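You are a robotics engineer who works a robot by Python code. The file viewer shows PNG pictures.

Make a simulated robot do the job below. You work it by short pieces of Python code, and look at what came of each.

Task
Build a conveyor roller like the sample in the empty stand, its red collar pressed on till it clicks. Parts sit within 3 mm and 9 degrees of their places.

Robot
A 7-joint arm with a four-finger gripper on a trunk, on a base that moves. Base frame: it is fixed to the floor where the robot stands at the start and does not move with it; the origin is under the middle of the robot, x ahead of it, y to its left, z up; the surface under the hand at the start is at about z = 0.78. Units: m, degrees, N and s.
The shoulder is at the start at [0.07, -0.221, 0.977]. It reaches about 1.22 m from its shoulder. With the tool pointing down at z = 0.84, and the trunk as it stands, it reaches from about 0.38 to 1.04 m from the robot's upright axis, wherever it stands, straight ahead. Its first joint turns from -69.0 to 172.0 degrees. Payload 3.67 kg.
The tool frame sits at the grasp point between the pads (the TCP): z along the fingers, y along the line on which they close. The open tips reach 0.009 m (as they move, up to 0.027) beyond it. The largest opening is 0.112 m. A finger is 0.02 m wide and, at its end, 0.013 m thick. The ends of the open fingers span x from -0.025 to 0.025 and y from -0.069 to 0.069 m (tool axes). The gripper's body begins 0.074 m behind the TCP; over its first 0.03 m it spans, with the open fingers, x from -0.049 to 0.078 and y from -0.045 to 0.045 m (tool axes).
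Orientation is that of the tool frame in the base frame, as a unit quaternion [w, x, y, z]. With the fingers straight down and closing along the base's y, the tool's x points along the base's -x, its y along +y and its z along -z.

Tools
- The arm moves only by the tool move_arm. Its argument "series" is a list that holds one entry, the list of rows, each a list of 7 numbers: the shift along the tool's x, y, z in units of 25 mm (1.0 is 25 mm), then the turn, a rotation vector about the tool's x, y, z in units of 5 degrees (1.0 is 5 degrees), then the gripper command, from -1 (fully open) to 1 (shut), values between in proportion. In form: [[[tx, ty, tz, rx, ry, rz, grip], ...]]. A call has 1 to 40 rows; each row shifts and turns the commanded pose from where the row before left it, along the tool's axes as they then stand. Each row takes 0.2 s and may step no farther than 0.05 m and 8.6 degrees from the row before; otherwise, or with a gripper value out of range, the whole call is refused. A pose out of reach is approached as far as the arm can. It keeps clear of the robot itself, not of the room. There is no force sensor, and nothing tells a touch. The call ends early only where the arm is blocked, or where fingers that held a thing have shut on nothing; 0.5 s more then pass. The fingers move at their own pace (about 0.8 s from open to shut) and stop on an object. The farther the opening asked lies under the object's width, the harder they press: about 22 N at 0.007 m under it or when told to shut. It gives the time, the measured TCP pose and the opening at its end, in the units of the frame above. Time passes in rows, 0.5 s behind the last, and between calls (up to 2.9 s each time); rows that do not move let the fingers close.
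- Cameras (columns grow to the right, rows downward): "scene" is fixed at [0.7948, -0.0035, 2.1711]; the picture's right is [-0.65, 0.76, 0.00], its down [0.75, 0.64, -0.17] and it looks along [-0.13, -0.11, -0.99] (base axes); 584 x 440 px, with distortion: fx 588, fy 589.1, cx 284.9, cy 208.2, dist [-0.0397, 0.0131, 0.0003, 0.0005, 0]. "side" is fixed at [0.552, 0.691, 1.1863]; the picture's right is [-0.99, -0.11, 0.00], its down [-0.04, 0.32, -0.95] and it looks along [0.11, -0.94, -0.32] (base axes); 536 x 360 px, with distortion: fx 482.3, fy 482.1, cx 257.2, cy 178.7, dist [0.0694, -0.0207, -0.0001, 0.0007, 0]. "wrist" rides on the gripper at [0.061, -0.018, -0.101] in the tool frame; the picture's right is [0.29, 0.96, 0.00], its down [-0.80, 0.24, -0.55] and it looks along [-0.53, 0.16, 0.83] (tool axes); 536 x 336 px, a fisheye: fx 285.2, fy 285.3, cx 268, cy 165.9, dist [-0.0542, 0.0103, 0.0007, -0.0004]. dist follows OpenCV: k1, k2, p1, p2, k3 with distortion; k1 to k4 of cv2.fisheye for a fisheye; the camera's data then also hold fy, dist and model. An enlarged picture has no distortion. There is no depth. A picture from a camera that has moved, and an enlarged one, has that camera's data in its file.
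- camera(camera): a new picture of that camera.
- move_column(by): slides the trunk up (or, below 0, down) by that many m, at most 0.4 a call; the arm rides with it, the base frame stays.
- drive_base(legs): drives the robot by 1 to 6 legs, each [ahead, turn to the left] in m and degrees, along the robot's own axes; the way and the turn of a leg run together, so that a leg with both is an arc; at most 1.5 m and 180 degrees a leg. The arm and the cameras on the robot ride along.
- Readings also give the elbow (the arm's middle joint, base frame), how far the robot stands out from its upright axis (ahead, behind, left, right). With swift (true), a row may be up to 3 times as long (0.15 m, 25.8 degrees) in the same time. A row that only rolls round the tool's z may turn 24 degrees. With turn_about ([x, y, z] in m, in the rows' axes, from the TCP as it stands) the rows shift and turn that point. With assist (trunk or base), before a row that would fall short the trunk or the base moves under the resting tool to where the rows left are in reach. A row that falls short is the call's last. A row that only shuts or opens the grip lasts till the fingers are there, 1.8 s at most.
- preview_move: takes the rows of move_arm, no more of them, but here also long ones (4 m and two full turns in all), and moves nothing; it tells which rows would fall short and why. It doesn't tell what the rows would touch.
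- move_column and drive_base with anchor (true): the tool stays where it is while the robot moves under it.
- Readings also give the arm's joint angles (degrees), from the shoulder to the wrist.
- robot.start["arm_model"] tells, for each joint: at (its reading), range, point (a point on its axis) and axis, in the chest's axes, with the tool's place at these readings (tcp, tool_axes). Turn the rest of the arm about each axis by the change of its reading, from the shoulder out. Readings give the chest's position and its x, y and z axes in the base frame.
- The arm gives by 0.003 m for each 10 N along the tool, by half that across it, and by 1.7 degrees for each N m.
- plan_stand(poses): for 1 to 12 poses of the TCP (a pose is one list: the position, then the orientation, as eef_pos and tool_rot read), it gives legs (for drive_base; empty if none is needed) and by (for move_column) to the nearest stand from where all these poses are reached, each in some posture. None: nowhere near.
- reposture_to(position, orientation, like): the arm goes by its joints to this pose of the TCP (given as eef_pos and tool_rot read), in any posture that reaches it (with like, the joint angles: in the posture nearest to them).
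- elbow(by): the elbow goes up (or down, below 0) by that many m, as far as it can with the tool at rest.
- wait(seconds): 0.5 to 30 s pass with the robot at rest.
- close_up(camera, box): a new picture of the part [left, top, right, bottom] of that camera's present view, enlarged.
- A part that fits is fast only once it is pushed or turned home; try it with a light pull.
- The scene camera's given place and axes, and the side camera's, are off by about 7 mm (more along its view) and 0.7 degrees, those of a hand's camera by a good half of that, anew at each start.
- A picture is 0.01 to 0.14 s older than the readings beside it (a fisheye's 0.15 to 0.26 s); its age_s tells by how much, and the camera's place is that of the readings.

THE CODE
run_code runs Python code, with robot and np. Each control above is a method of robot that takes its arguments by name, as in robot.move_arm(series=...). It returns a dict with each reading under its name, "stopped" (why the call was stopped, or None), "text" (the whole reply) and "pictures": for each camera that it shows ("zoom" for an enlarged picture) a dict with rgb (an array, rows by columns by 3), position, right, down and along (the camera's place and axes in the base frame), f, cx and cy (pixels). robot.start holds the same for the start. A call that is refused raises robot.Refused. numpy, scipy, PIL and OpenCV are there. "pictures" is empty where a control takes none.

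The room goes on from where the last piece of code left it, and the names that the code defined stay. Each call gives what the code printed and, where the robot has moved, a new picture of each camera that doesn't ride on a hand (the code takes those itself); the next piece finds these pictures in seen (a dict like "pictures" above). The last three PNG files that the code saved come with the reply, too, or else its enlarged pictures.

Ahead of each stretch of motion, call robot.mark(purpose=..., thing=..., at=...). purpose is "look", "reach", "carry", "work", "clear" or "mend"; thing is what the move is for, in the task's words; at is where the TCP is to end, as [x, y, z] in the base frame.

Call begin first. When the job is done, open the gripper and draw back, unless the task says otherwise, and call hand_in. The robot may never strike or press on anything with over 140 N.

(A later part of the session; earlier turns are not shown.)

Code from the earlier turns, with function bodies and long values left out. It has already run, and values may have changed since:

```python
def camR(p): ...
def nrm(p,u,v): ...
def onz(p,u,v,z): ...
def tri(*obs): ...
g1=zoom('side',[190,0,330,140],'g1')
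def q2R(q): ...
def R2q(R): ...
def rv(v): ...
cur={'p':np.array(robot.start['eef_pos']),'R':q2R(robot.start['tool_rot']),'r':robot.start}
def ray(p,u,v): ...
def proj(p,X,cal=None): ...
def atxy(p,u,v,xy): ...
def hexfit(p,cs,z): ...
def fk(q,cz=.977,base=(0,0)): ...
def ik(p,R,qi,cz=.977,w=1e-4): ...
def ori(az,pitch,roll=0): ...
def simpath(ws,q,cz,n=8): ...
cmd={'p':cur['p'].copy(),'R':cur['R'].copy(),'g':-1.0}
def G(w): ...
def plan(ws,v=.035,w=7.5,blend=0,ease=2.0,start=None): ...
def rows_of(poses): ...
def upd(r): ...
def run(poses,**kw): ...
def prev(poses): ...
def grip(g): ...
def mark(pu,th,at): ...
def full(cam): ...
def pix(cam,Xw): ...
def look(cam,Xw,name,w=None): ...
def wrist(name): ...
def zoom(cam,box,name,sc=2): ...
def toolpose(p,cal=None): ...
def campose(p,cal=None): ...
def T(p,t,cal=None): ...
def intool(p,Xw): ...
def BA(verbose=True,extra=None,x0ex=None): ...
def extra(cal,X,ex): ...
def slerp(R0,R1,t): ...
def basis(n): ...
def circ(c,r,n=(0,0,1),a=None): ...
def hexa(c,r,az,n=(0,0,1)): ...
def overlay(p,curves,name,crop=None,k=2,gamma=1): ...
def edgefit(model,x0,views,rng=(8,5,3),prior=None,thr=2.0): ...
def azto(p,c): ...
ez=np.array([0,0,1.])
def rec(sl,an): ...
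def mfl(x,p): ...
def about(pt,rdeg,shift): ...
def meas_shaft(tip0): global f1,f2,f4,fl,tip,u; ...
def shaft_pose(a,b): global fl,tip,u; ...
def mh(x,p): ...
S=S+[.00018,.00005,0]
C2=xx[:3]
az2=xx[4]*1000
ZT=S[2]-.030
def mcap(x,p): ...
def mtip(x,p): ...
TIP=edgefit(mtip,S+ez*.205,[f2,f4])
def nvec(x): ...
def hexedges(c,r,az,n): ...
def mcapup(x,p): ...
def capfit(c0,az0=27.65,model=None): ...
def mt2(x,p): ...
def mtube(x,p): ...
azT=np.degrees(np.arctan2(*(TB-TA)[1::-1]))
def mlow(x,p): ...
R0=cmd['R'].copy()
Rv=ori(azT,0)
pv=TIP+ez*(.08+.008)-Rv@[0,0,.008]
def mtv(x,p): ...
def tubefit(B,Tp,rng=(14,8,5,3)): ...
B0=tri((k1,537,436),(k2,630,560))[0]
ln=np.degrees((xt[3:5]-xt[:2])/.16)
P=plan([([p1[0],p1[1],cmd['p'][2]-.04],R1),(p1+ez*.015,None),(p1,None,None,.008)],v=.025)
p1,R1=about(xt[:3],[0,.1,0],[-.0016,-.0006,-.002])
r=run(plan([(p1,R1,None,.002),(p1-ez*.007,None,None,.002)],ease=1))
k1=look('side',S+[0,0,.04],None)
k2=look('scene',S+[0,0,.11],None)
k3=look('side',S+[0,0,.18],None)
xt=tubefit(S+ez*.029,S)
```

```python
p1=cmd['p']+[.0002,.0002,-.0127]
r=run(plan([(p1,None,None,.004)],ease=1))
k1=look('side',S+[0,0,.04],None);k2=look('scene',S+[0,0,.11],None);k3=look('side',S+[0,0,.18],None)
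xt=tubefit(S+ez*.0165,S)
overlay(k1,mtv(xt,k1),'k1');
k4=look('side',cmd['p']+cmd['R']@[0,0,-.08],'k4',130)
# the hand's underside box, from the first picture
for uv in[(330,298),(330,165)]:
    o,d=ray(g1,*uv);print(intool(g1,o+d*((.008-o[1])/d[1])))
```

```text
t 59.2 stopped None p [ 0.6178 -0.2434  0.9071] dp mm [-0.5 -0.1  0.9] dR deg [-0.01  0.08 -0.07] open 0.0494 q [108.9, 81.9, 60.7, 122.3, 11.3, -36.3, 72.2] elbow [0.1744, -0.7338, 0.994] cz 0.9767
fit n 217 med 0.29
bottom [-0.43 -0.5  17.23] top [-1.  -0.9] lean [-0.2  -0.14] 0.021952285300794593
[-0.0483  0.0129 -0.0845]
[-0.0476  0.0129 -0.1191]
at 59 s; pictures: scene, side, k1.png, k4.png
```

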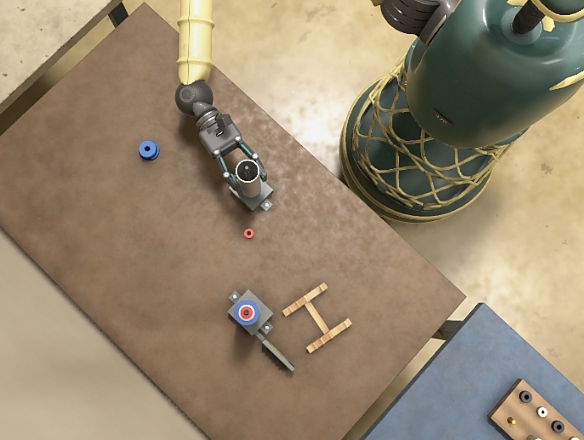

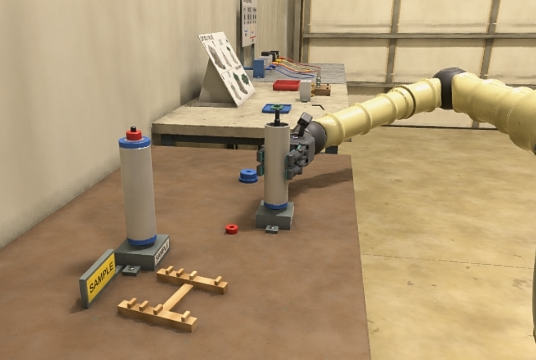

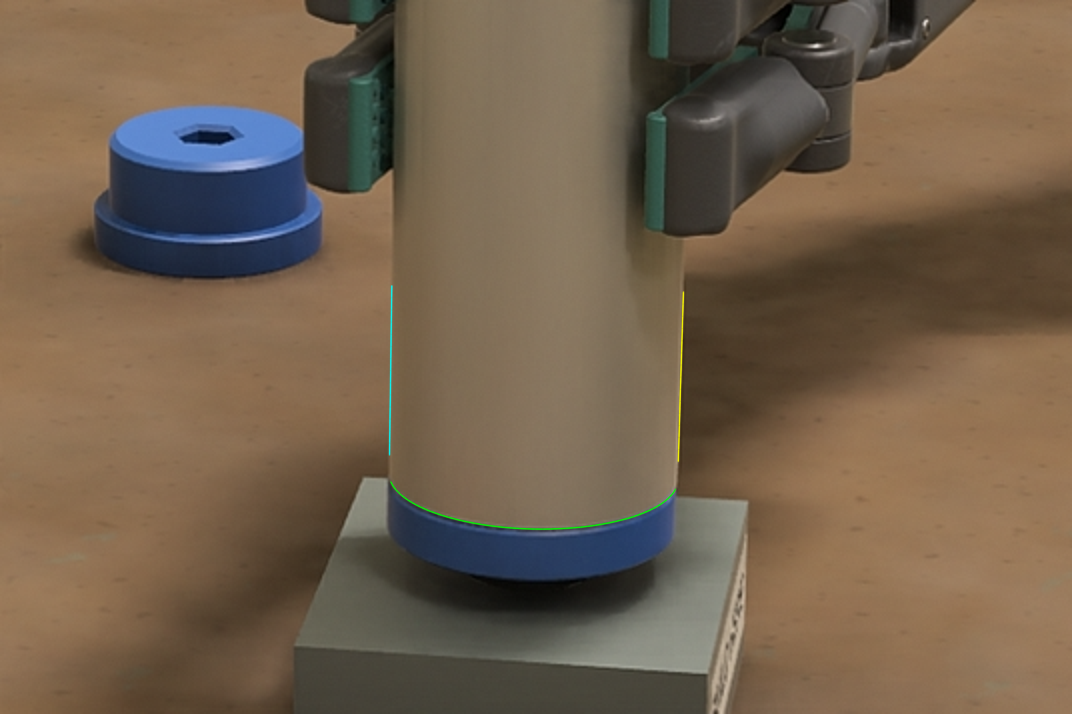

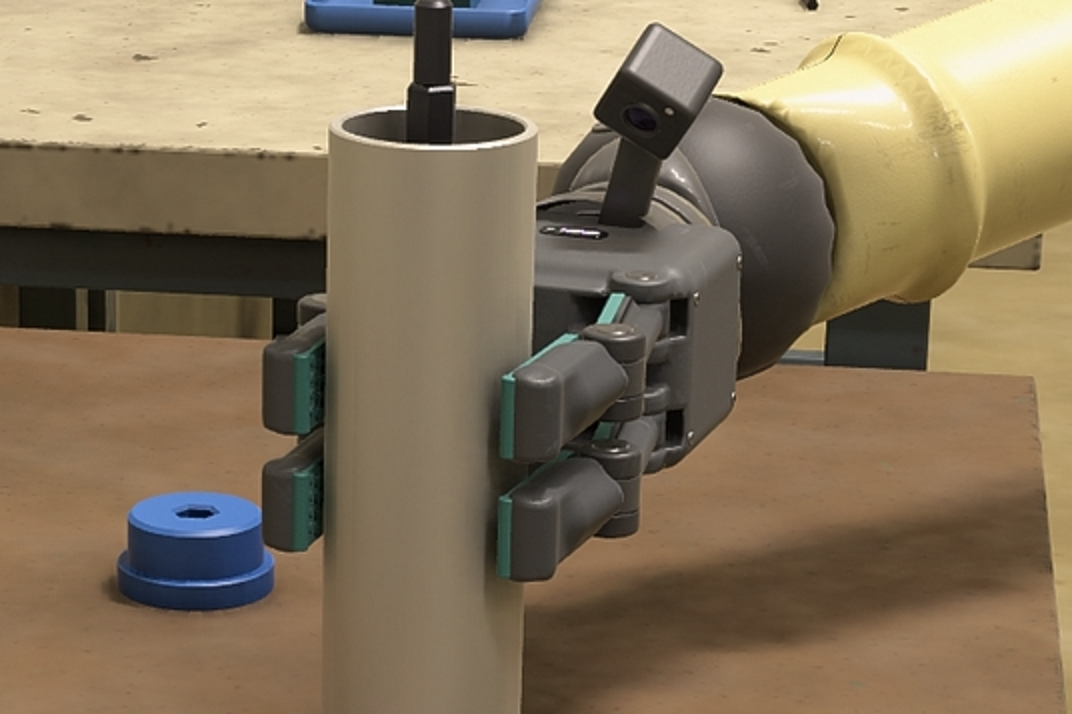

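```python
psg=az2+60;Rg=ori(psg,15);h=np.array([np.cos(np.radians(psg)),np.sin(np.radians(psg)),0])
pg=np.array([C2[0],C2[1],ZT+.0013])+h*.007-Rg@[-.025,0,.0263];print(pg)
R0=cmd['R'].copy();pb=cmd['p']+R0@[0,0,-.06]
st=dict(cmd);st['g']=G(.064)
P=[(cmd['p'],R0,G(.064))]+plan([(pb,None,None,.025),(pg-h*.012+ez*.045,Rg),(pg+ez*.005,None,None,.015)],blend=2,start=st)
r=prev(P)
q=simpath([('g',pg,Rg),('up',pg+ez*.15,Rg),('half',[.66,-.38,1.0],ori(72,0,-90)),('flip',[.62,-.245,1.02],ori(87.6,-15,-180))],np.array(cur['r']['joint angles']),.977)
if 'every row is in reach' in r['text']:
    mark('clear','tube',pb);run(P[:1])
    mark('reach','upper blue cap',pg);r=run(P[1:])
    t1=look('side',S+[0,0,.04],'t1');t2=look('scene',S+[0,0,.11],None);t3=look('side',S+[0,0,.18],None)
    k1,k2,k3=t1,t2,t3;xt=tubefit(S+ez*.0165,S)
    TIP=edgefit(mtip,TIP,[t2,t3]);print('tip',(TIP-S)*1000)
    k1=look('side',C2+[0,0,.01],'k1');k2=look('scene',C2,'k2')
```

```text
[ 0.7039 -0.4975  0.8121]
15 every row is in reach
g [110.  88.  57. 101. -10. -43.  88.] err 0.0 elbow [ 0.12 -0.74  0.97] wrist [ 0.59 -0.68  0.87]
up [119.  90.  65. 102. -24. -48. 110.] err 0.0 elbow [ 0.11 -0.74  0.98] wrist [ 0.59 -0.68  1.02]
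half [116.  87.  65. 109.   1. -50.   1.] err 0.0 elbow [ 0.13 -0.74  0.99] wrist [ 0.59 -0.59  1.  ]
flip [ 103.   78.   73.  116.   23.  -53. -108.] err 0.0 elbow [ 0.21 -0.72  1.  ] wrist [ 0.61 -0.46  0.96]
t 59.7 stopped None p [ 0.6173 -0.2433  0.9067] dp mm [-1.   0.   0.5] dR deg [ 0.04  0.02 -0.02] open 0.064 q [108.8, 82.0, 60.7, 122.3, 11.4, -36.3, 72.1] elbow [0.1759, -0.7312, 0.999] cz 0.9767
t 63.0 stopped None p [ 0.7036 -0.4983  0.8177] dp mm [-0.3 -0.8  0.6] dR deg [0.08 0.08 0.08] open 0.064 q [112.0, 88.6, 56.2, 101.1, -11.4, -42.8, 89.0] elbow [0.1202, -0.7421, 0.9743] cz 0.9775
fit n 219 med 0.46
bottom [-0.32 -0.32 17.14] top [-0.69 -0.23] lean [-0.13  0.03] 0.02223666354447503
fit n 68 med 0.27
tip [ -0.216    0.5121 206.8977]
at 63 s; pictures: scene, side, t1.png, k1.png, k2.png
```

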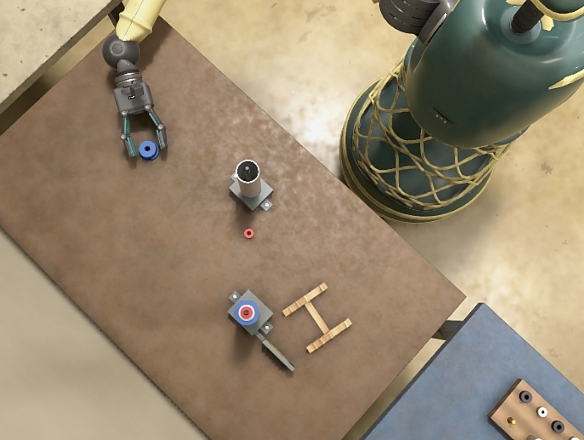

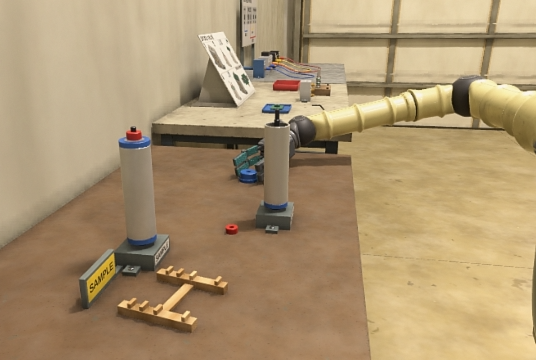

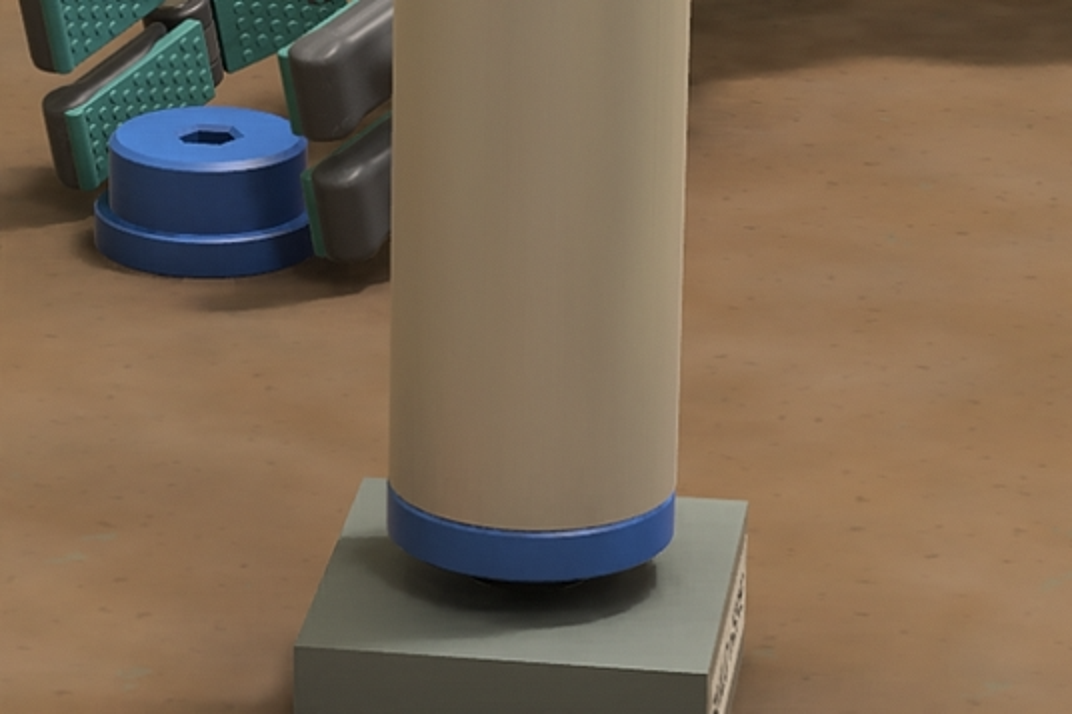

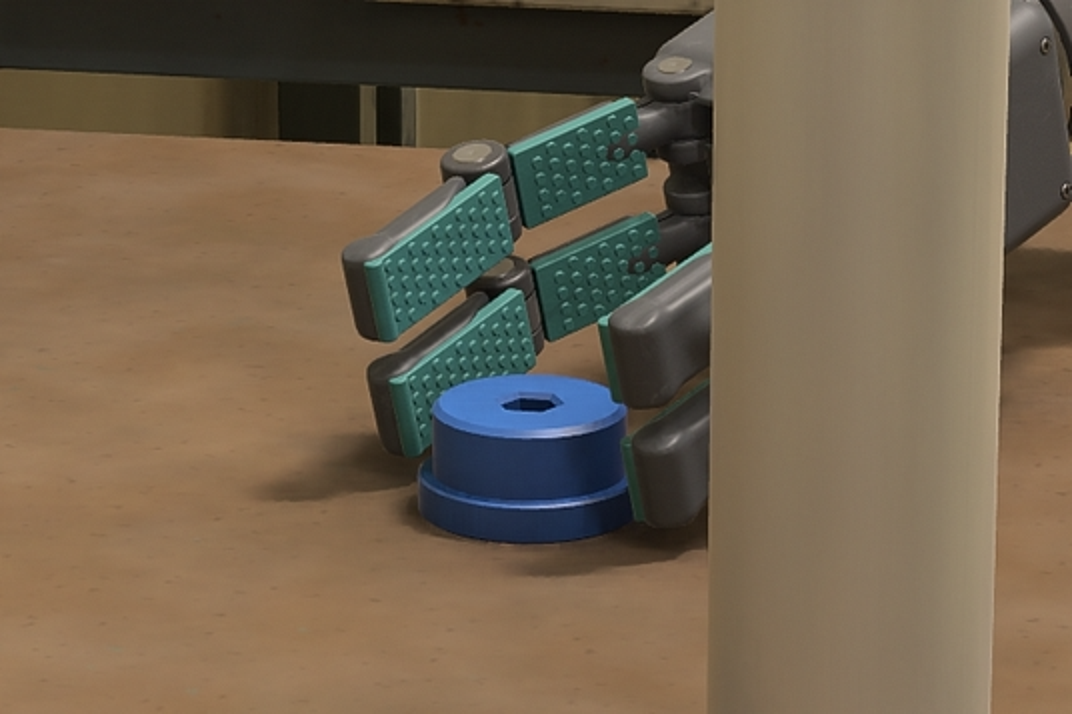

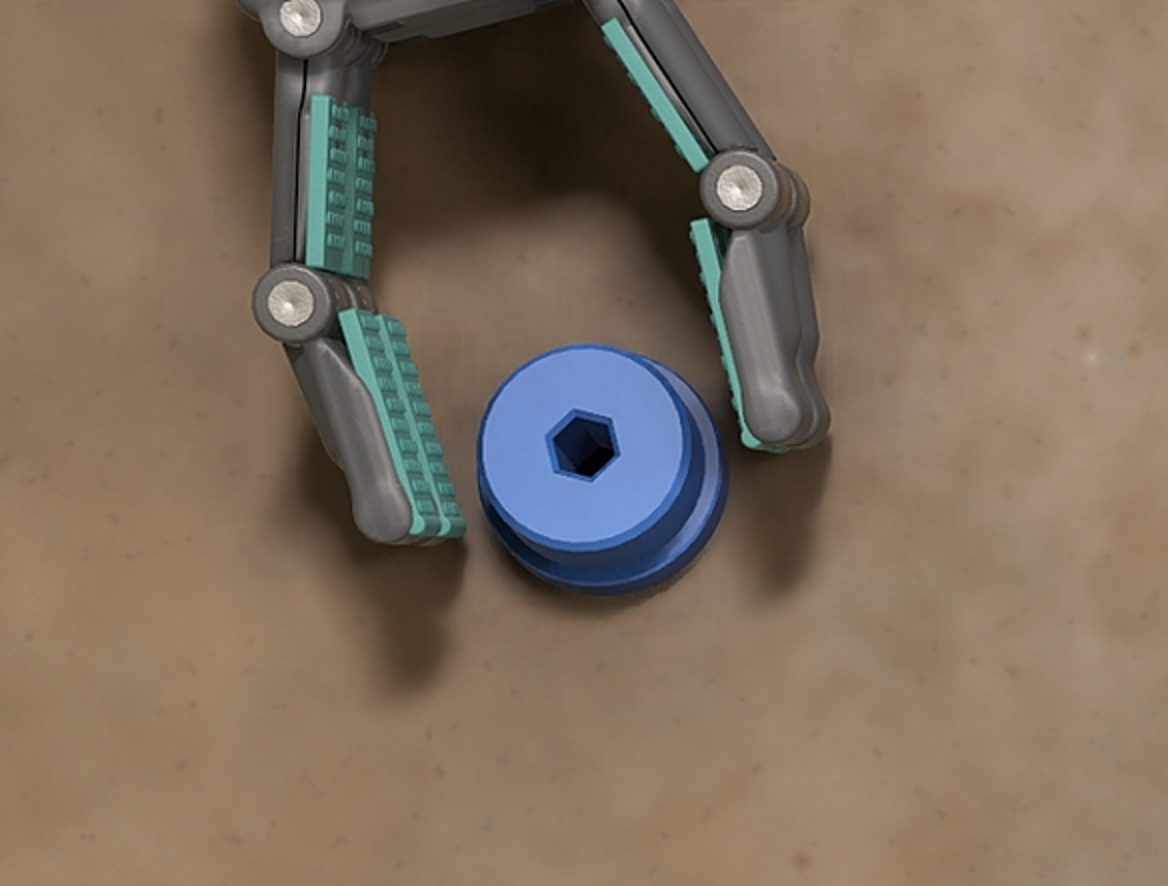

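```python
pa,e=tri((k1,472,152),(k2,289,302));print(e,intool(k1,pa))
pb=onz(k2,739,187,pa[2]);print(intool(k1,pb))
lat=np.cross(ez,h);B=np.array([h,lat,ez]);c0=np.array([C2[0],C2[1],ZT])
print('corner from pins',B@((pa+pb)/2+cmd['R']@[-.0512,0,.0478]-c0)*1000)
q_,e=tri((k1,410,457),(k2,460,538));print('left lower corner',B@(q_-c0)*1000,e,intool(k1,q_))
q_,e=tri((k1,372,262),(k2,419,535));print('left upper corner',B@(q_-c0)*1000,e,intool(k1,q_))
q_,e=tri((k1,638,521),(k2,780,452));print('right lower corner',B@(q_-c0)*1000,e,intool(k1,q_))
```

```text
[np.float64(0.21), np.float64(0.21)] [ 0.0257  0.0421 -0.0234]
[ 0.0255 -0.0481 -0.0232]
corner from pins [4.2541 2.6847 6.7922]
left lower corner [  6.4083 -30.7376   6.9517] [np.float64(0.23), np.float64(0.23)] [-0.0249  0.0306  0.0265]
left upper corner [ 19.0479 -30.2834  55.4677] [np.float64(0.44), np.float64(0.44)] [0.0253 0.03   0.0261]
right lower corner [ 5.8331 35.9608  6.6737] [np.float64(0.11), np.float64(0.11)] [-0.0254 -0.0361  0.0261]
at 63 s; pictures: none, as the robot has not moved
```

```python
p1=cmd['p']-lat*.0027+h*.0003-ez*.0053
mark('reach','upper blue cap',p1)
r=run(plan([(p1,None,G(.058),.003)],ease=1))
k1=look('side',C2+[0,0,.01],'k1');k2=look('scene',C2,'k2')
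```

```text
t 63.8 stopped None p [ 0.7049 -0.501   0.8115] dp mm [-1.4 -2.3 -0.3] dR deg [ 0.25  0.07 -0.12] open 0.0578 q [111.6, 88.2, 55.8, 100.4, -10.2, -43.1, 87.7] elbow [0.1217, -0.7421, 0.9759] cz 0.9765
at 64 s; pictures: scene, side, k1.png, k2.png
```

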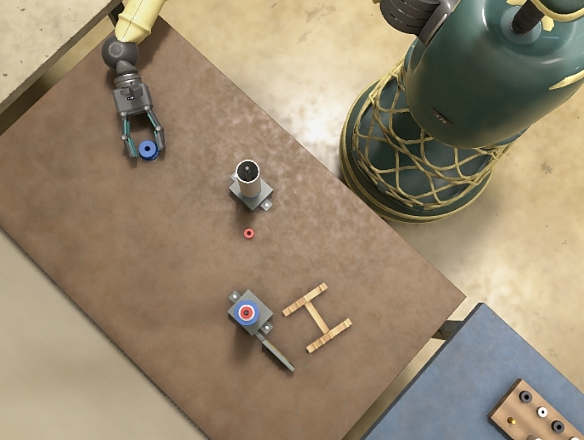

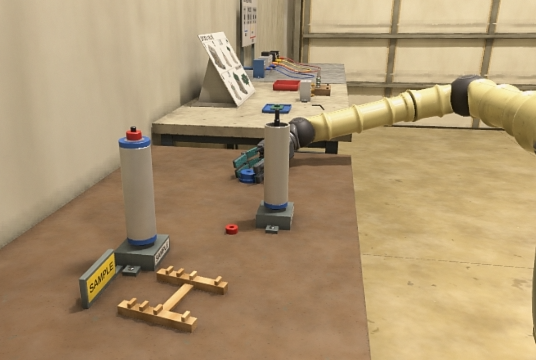

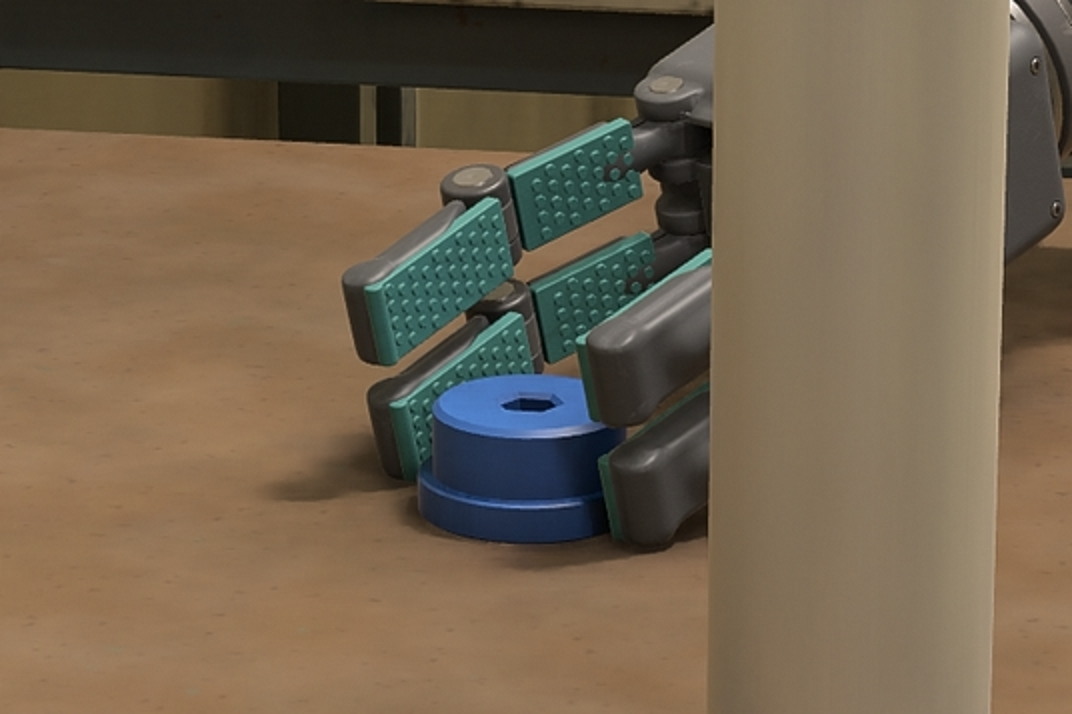

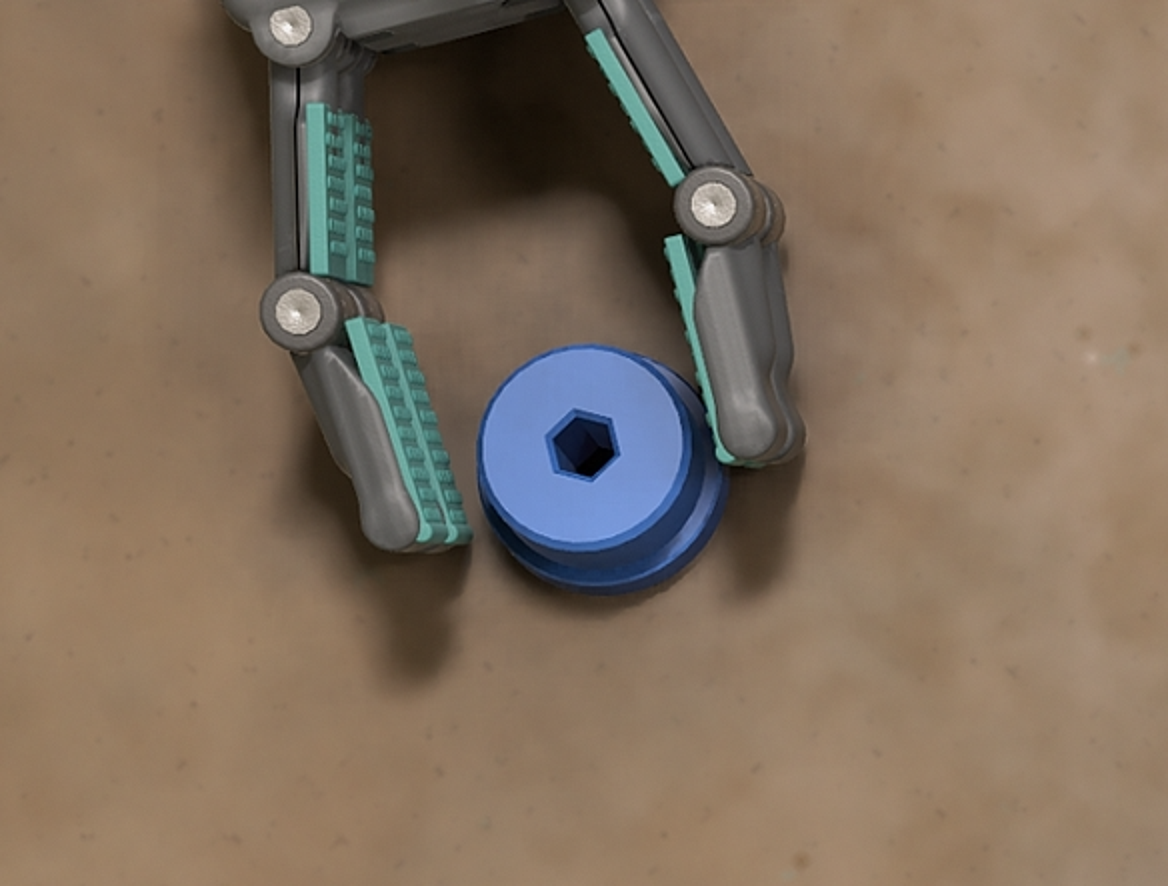

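```python
pa,e=tri((k1,472,176),(k2,297,311));pb=onz(k2,713,204,pa[2])
cc=B@((pa+pb)/2+cmd['R']@[-.0512,0,.0495]-c0)*1000;print('corner',cc,e)
if cc[2]<2.6:
    r=grip(1.0)
    k1=look('side',C2+[0,0,.01],'k1');k2=look('scene',C2,'k2');k3=look('wrist',C2,'k3',170)
    xx=edgefit(mh,[*C2,.008,az2/1000],[k1,k2],rng=(5,3,3));print((xx[:3]-C2)*1000,xx[3:]*1000)
```

```text
corner [ 6.0021 -0.4393  0.7612] [np.float64(0.2), np.float64(0.2)]
t 64.8 stopped None p [ 0.7052 -0.4987  0.8124] dp mm [-1.1  0.   0.6] dR deg [0.3  0.02 0.07] open 0.0496 q [111.5, 88.2, 55.7, 100.5, -10.0, -42.9, 87.4] elbow [0.1217, -0.7421, 0.9759] cz 0.9771
fit n 86 med 0.43
[-0.2068  1.4159 -0.0963] [ 7.9908 -3.7983]
at 65 s; pictures: scene, side, k1.png, k2.png, k3.png
```

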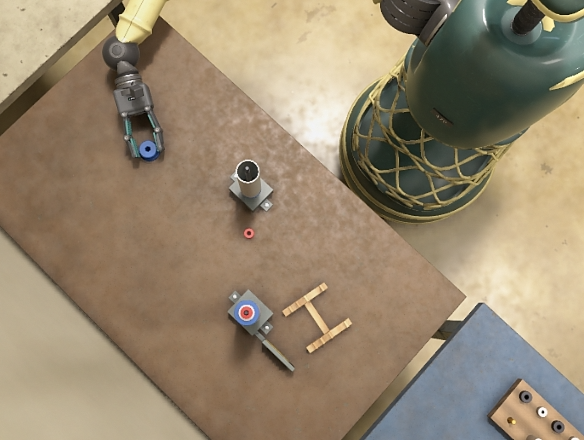

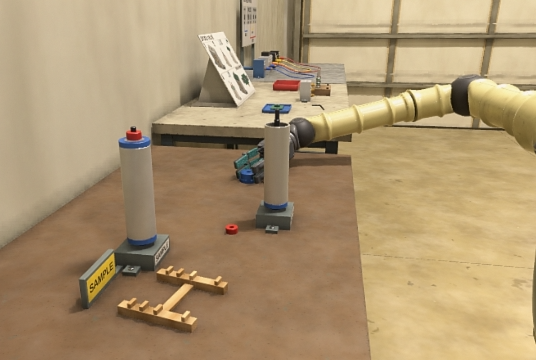

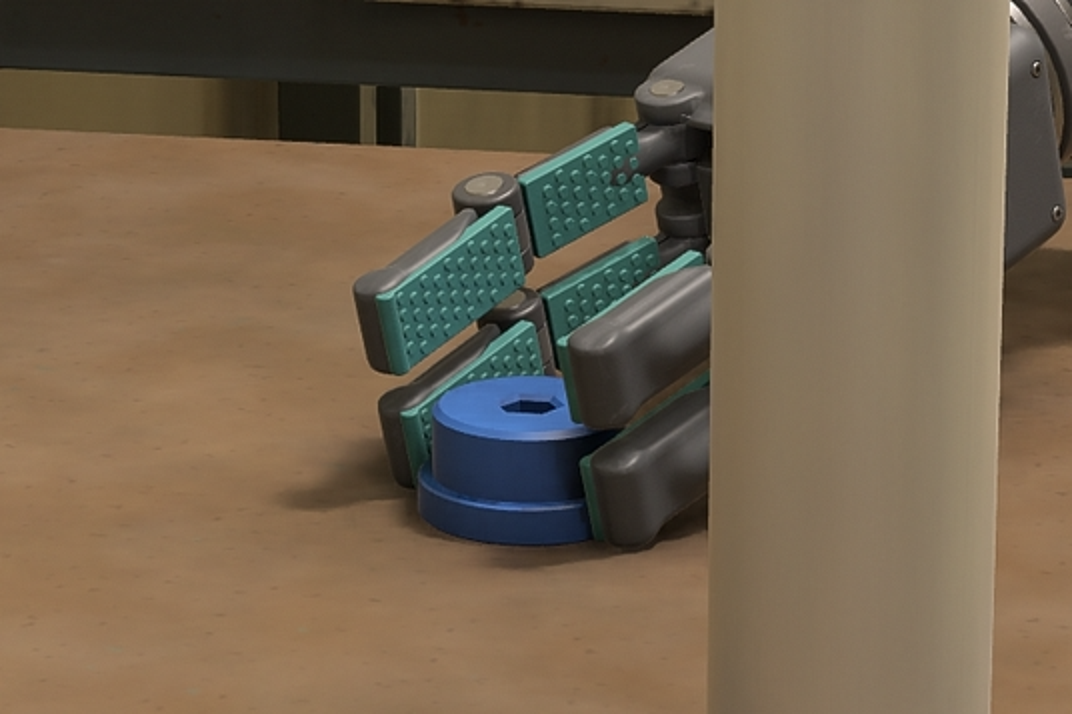

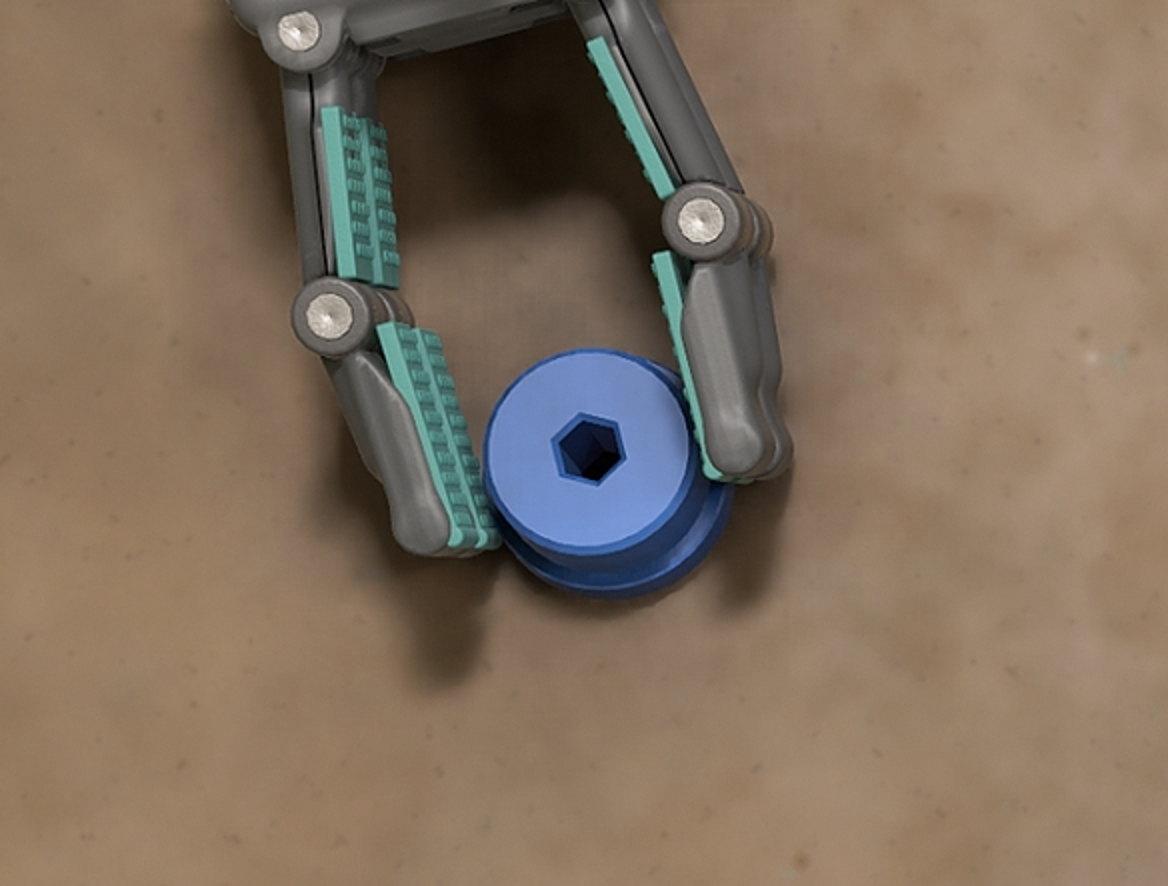

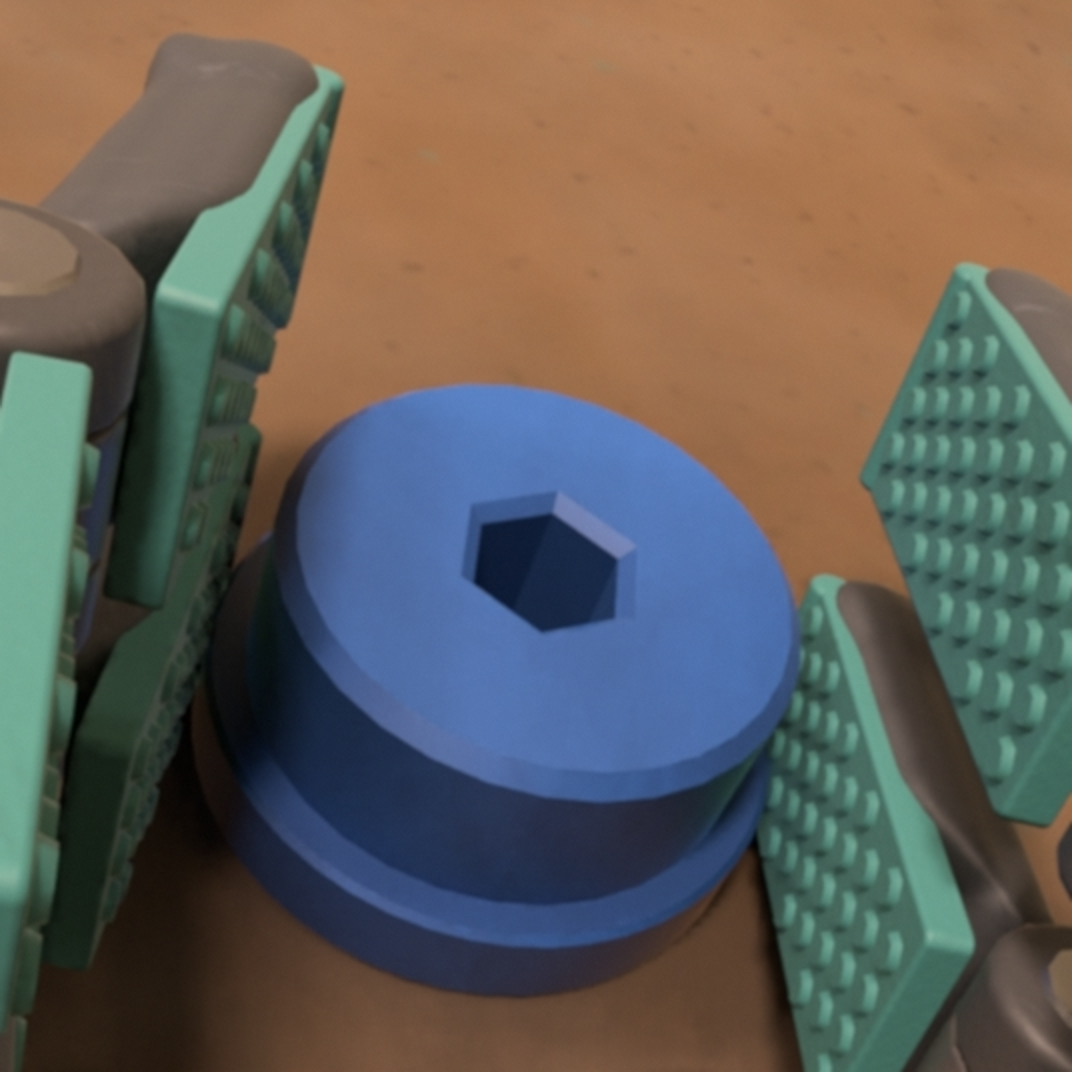

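```python
ct=cmd['R'].T@(xx[:3]-cmd['p']);psp=87.9
Rp=ori(psp,-15,-180);pp=TIP+ez*.007-Rp@ct;print(pp)
pA=cmd['p']+ez*.05;pB=pp+[.004,-.075,.018]
ws=[(pA,None,None,.02)]
for t in np.linspace(0,1,7)[1:]:
    q_=pA+(pB-pA)*t;q_[2]=pA[2]+(pB[2]-pA[2])*np.sin(t*np.pi/2);ws.append((q_,ori(psg+(psp-psg)*t,15-30*t,-180*t)))
ws+=[(pp+ez*.015,None,None,.022),(pp,None,None,.008)]
P=plan(ws,w=8,blend=1.5,ease=1.5)
if 'every row' in prev(P)['text']:
    mark('carry','upper blue cap',pp-ez*.054);r=run(P)
    k1=look('side',TIP+[0,0,.0],'k1');k2=look('scene',TIP+[0,0,.02],'k2');wrist('w1')
```

```text
[ 0.6162 -0.2451  1.0168]
33 every row is in reach
t 71.8 stopped None p [ 0.6122 -0.2468  1.0165] dp mm [-4.  -1.7 -0.3] dR deg [0.18 0.38 0.07] open 0.0496 q [104.2, 78.6, 72.2, 117.0, 23.5, -53.2, -107.6] elbow [0.208, -0.7238, 0.9988] cz 0.9759
at 72 s; pictures: scene, side, k1.png, k2.png, w1.png
```

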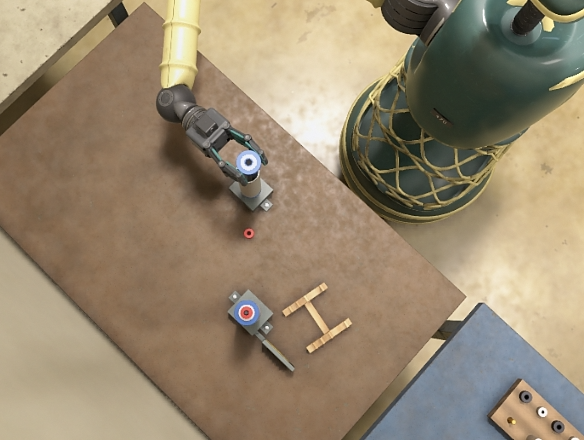

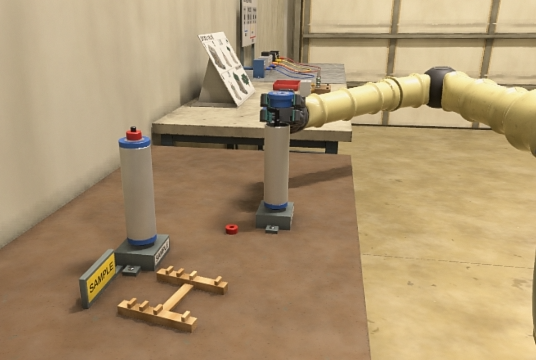

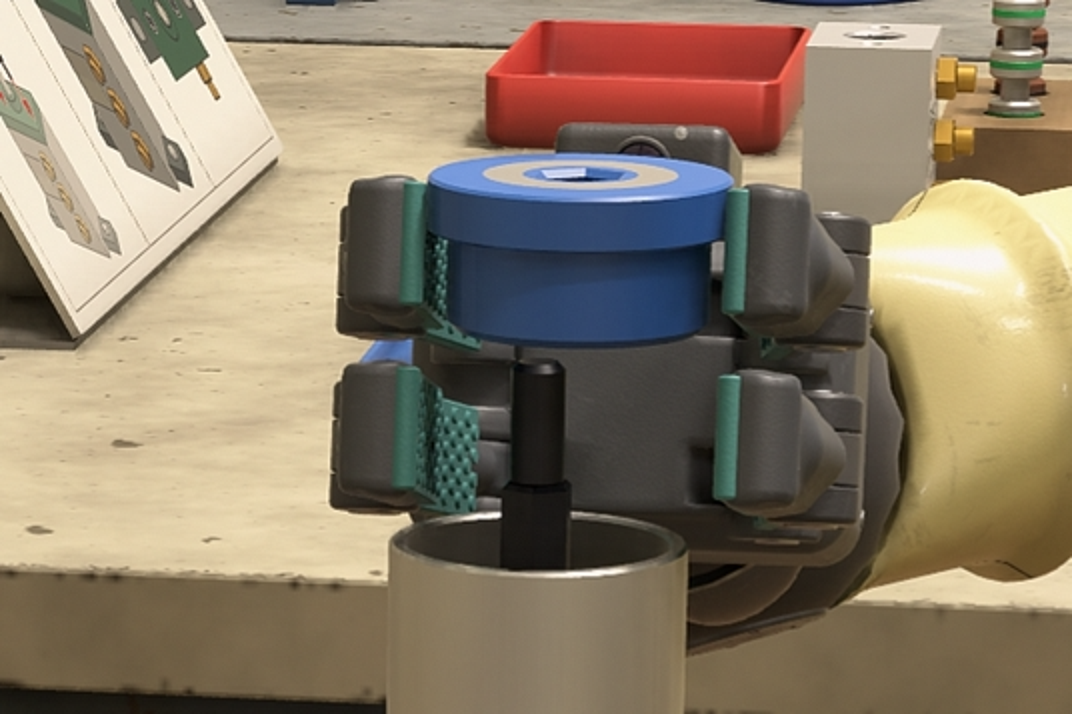

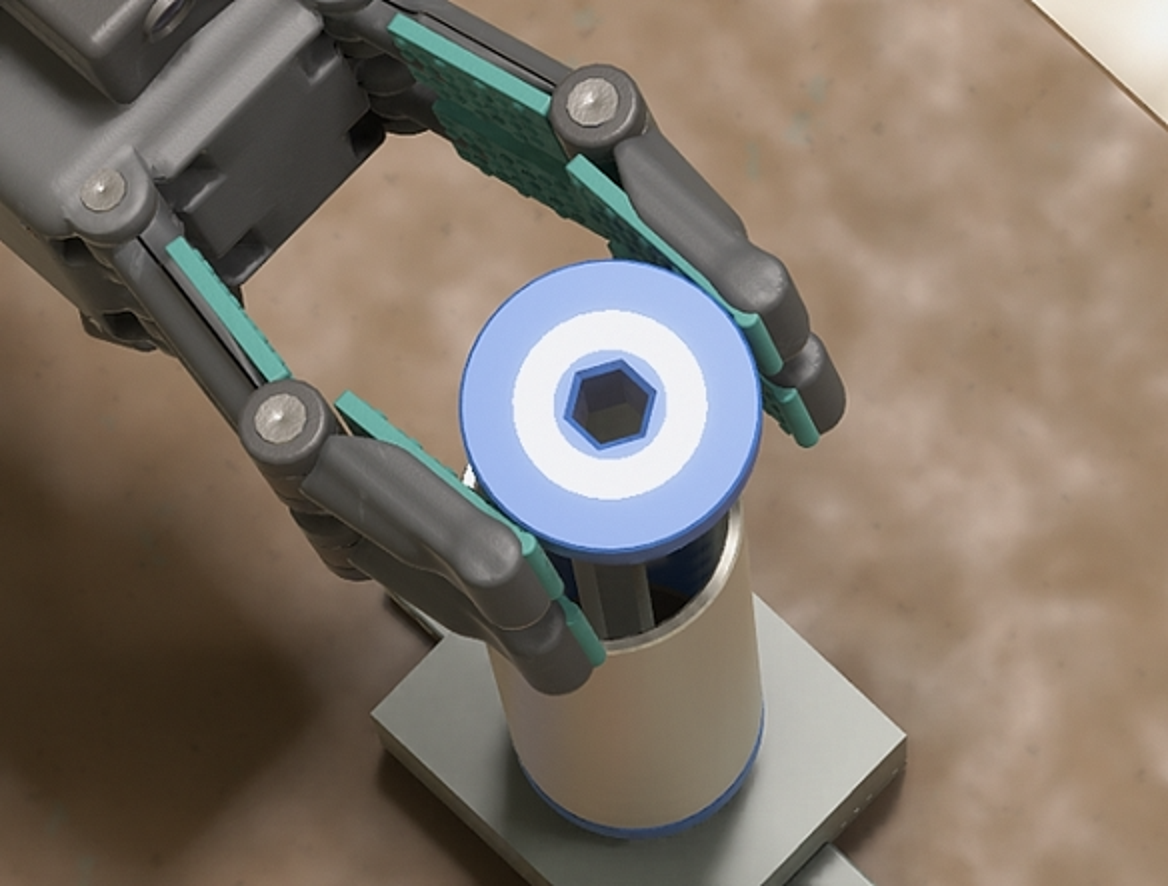

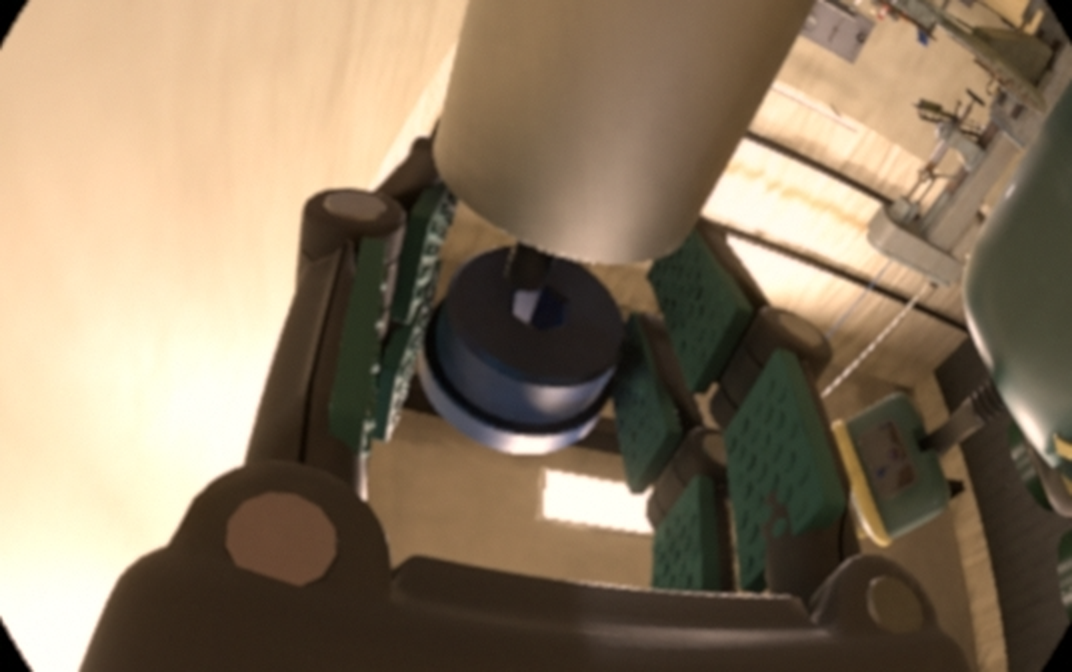

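```python
def mcapdn(x,p):
    c=x[:3];n=nvec(x);a=azto(p,TIP)
    if p['cam']=='scene':
        return hexedges(c,.008,x[5]*1000,n)+[circ(c,.0243,n,np.arange(50,140,3)),circ(c,.0243,n,np.arange(230,310,3)),circ(c,.0158,n,np.arange(0,360,6))]
    return [circ(c,.0158,n,a+np.arange(-60,61,4)),circ(c,.0158,n,a+180+np.arange(-60,61,4)),circ(c,.0243,n,a+np.arange(-70,71,3)),circ(c,.0243,n,a+180+np.arange(-70,71,3))]
xc=capfit(tri((k1,580,175),(k2,611,404))[0],model=mcapdn)
def mrim(x,p):
    a=azto(p,TIP);c=np.array([x[0],x[1],S[2]+.1765])
    if p['cam']=='scene': return [circ(c-ez*.0005,.0219,ez,np.arange(60,130,2))]
    return [np.linspace(circ(c-ez*.006,.0249,ez,[a+s])[0],circ(c-ez*.022,.0249,ez,[a+s])[0],15) for s in(88.5,-88.5)]
print('tube top - TIP',(edgefit(mrim,TIP[:2],[k1,k2])-TIP[:2])*1000,'before',(xt[3:5]-TIP[:2])*1000)
TIP0=S+np.array([-.00042,-.00003,.20625]);print('tip from top view',(edgefit(lambda x,p:[circ([x[0],x[1],TIP0[2]],.0033,ez,np.arange(0,360,10))],TIP[:2],[t2])-S[:2])*1000)
overlay(k1,mcapdn(xc,k1)+[circ(TIP,.0033),circ(TIP0,.0033)],'o1',(360,130,780,600),2);overlay(t3,[circ(TIP,.0033),circ(TIP0,.0033),circ(S+ez*.1765,.0245)],'o2',(360,160,720,320),3);
```

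```text
fit n 298 med 0.51
top [-6.41  0.09 29.85] bottom [-6.35 -0.26  4.86] tilt [-0.14  0.81] az 27.58985020437223
fit n 65 med 0.26
tube top - TIP [-0.3423 -0.1211] before [-0.4712 -0.745 ]
fit n 36 med 0.01
tip from top view [-0.345   0.3703]
at 72 s; pictures: o1.png, o2.png
```

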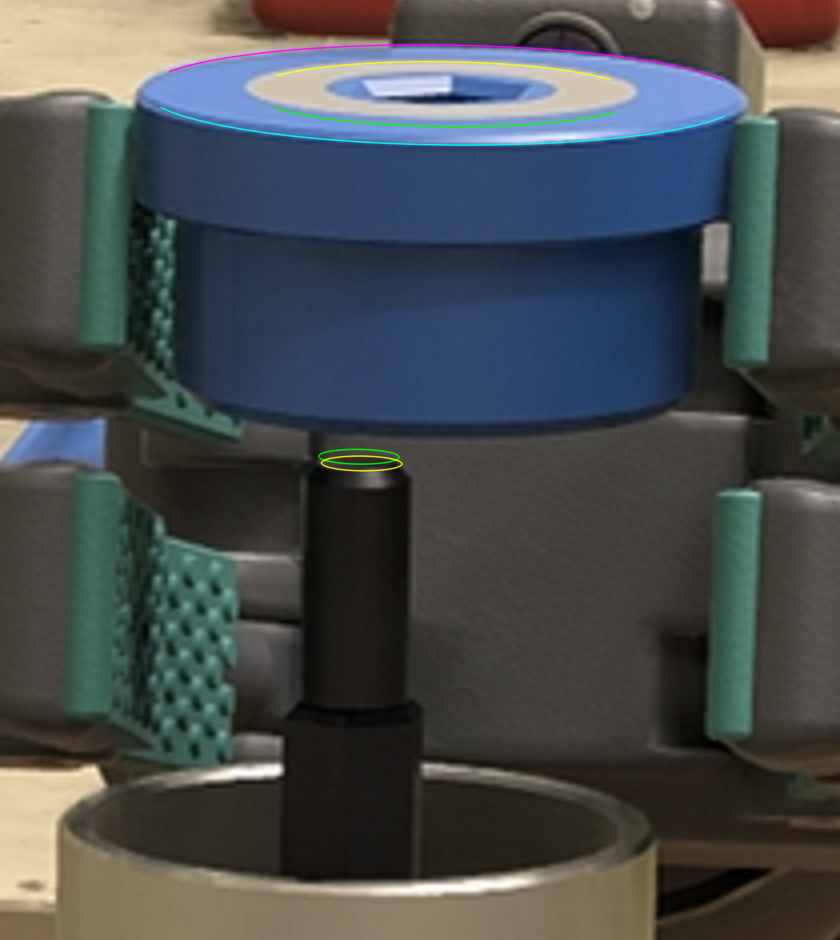

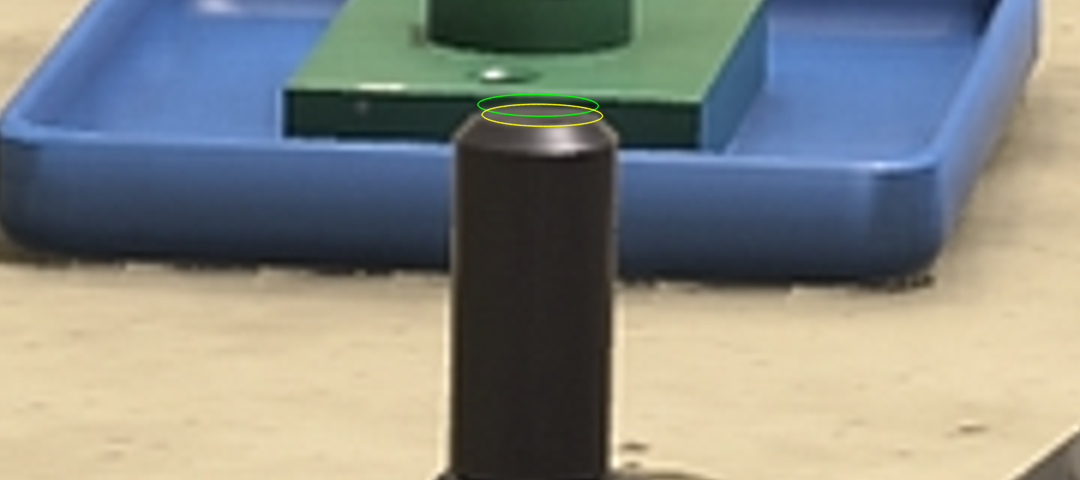

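```python
TIP=S+np.array([-.0003,.00037,.20625])
def mcapdn(x,p):
    c=x[:3];n=nvec(x);a=azto(p,TIP)
    if p['cam']=='scene':
        return hexedges(c,.008,x[5]*1000,n)+[circ(c,.0243,n,np.arange(50,140,3)),circ(c,.0243,n,np.arange(230,310,3))]
    return [circ(c,.0243,n,a+np.arange(-70,71,3)),circ(c,.0243,n,a+180+np.arange(-70,71,3)),circ(c-n*.0076,.0249,n,a+np.arange(-60,61,3))]
xc=capfit(xc[:3],model=mcapdn)
RIM=edgefit(mrim,TIP[:2],[k1,k2])
tl=np.degrees(nvec(xc)[:2])
p1,R1=about(xc[:3],[tl[1]*.7,-tl[0],0],[RIM[0]-xc[0],TIP[1]-xc[1],-.003])
r=run(plan([(p1,R1,None,.003)],ease=1))
def see2(c0):
    global k1,k2,xc
    k1=look('side',TIP+[0,0,-.005],None);k2=look('scene',TIP+[0,0,.02],None)
    xc=capfit(c0,model=mcapdn);print('rim',(edgefit(mrim,TIP[:2],[k1,k2])-TIP[:2])*1000)
    overlay(k1,[],'o1',(310,110,800,620),2,.8);overlay(k2,mcapdn(xc,k2),'o2',(380,230,820,700),2)
see2(TIP+ez*.0275)
```

```text
fit n 243 med 0.26
top [-6.33  0.22 30.39] bottom [-6.33 -0.11  5.39] tilt [-0.01  0.75] az 27.66850956577594
fit n 65 med 0.25
t 72.9 stopped None p [ 0.6208 -0.2453  1.0144] dp mm [-1.5 -0.2  0.7] dR deg [-0.06 -0.06  0.19] open 0.0496 q [103.7, 77.7, 72.1, 115.9, 24.1, -54.0, -108.7] elbow [0.2113, -0.7212, 0.9993] cz 0.9759
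fit n 247 med 0.27
top [ 0.89 -0.53 27.37] bottom [ 1.07 -0.68  2.37] tilt [-0.41  0.35] az 27.917051836887754
fit n 60 med 0.25
rim [-0.2741 -0.0124]
at 73 s; pictures: scene, side, o1.png, o2.png
```

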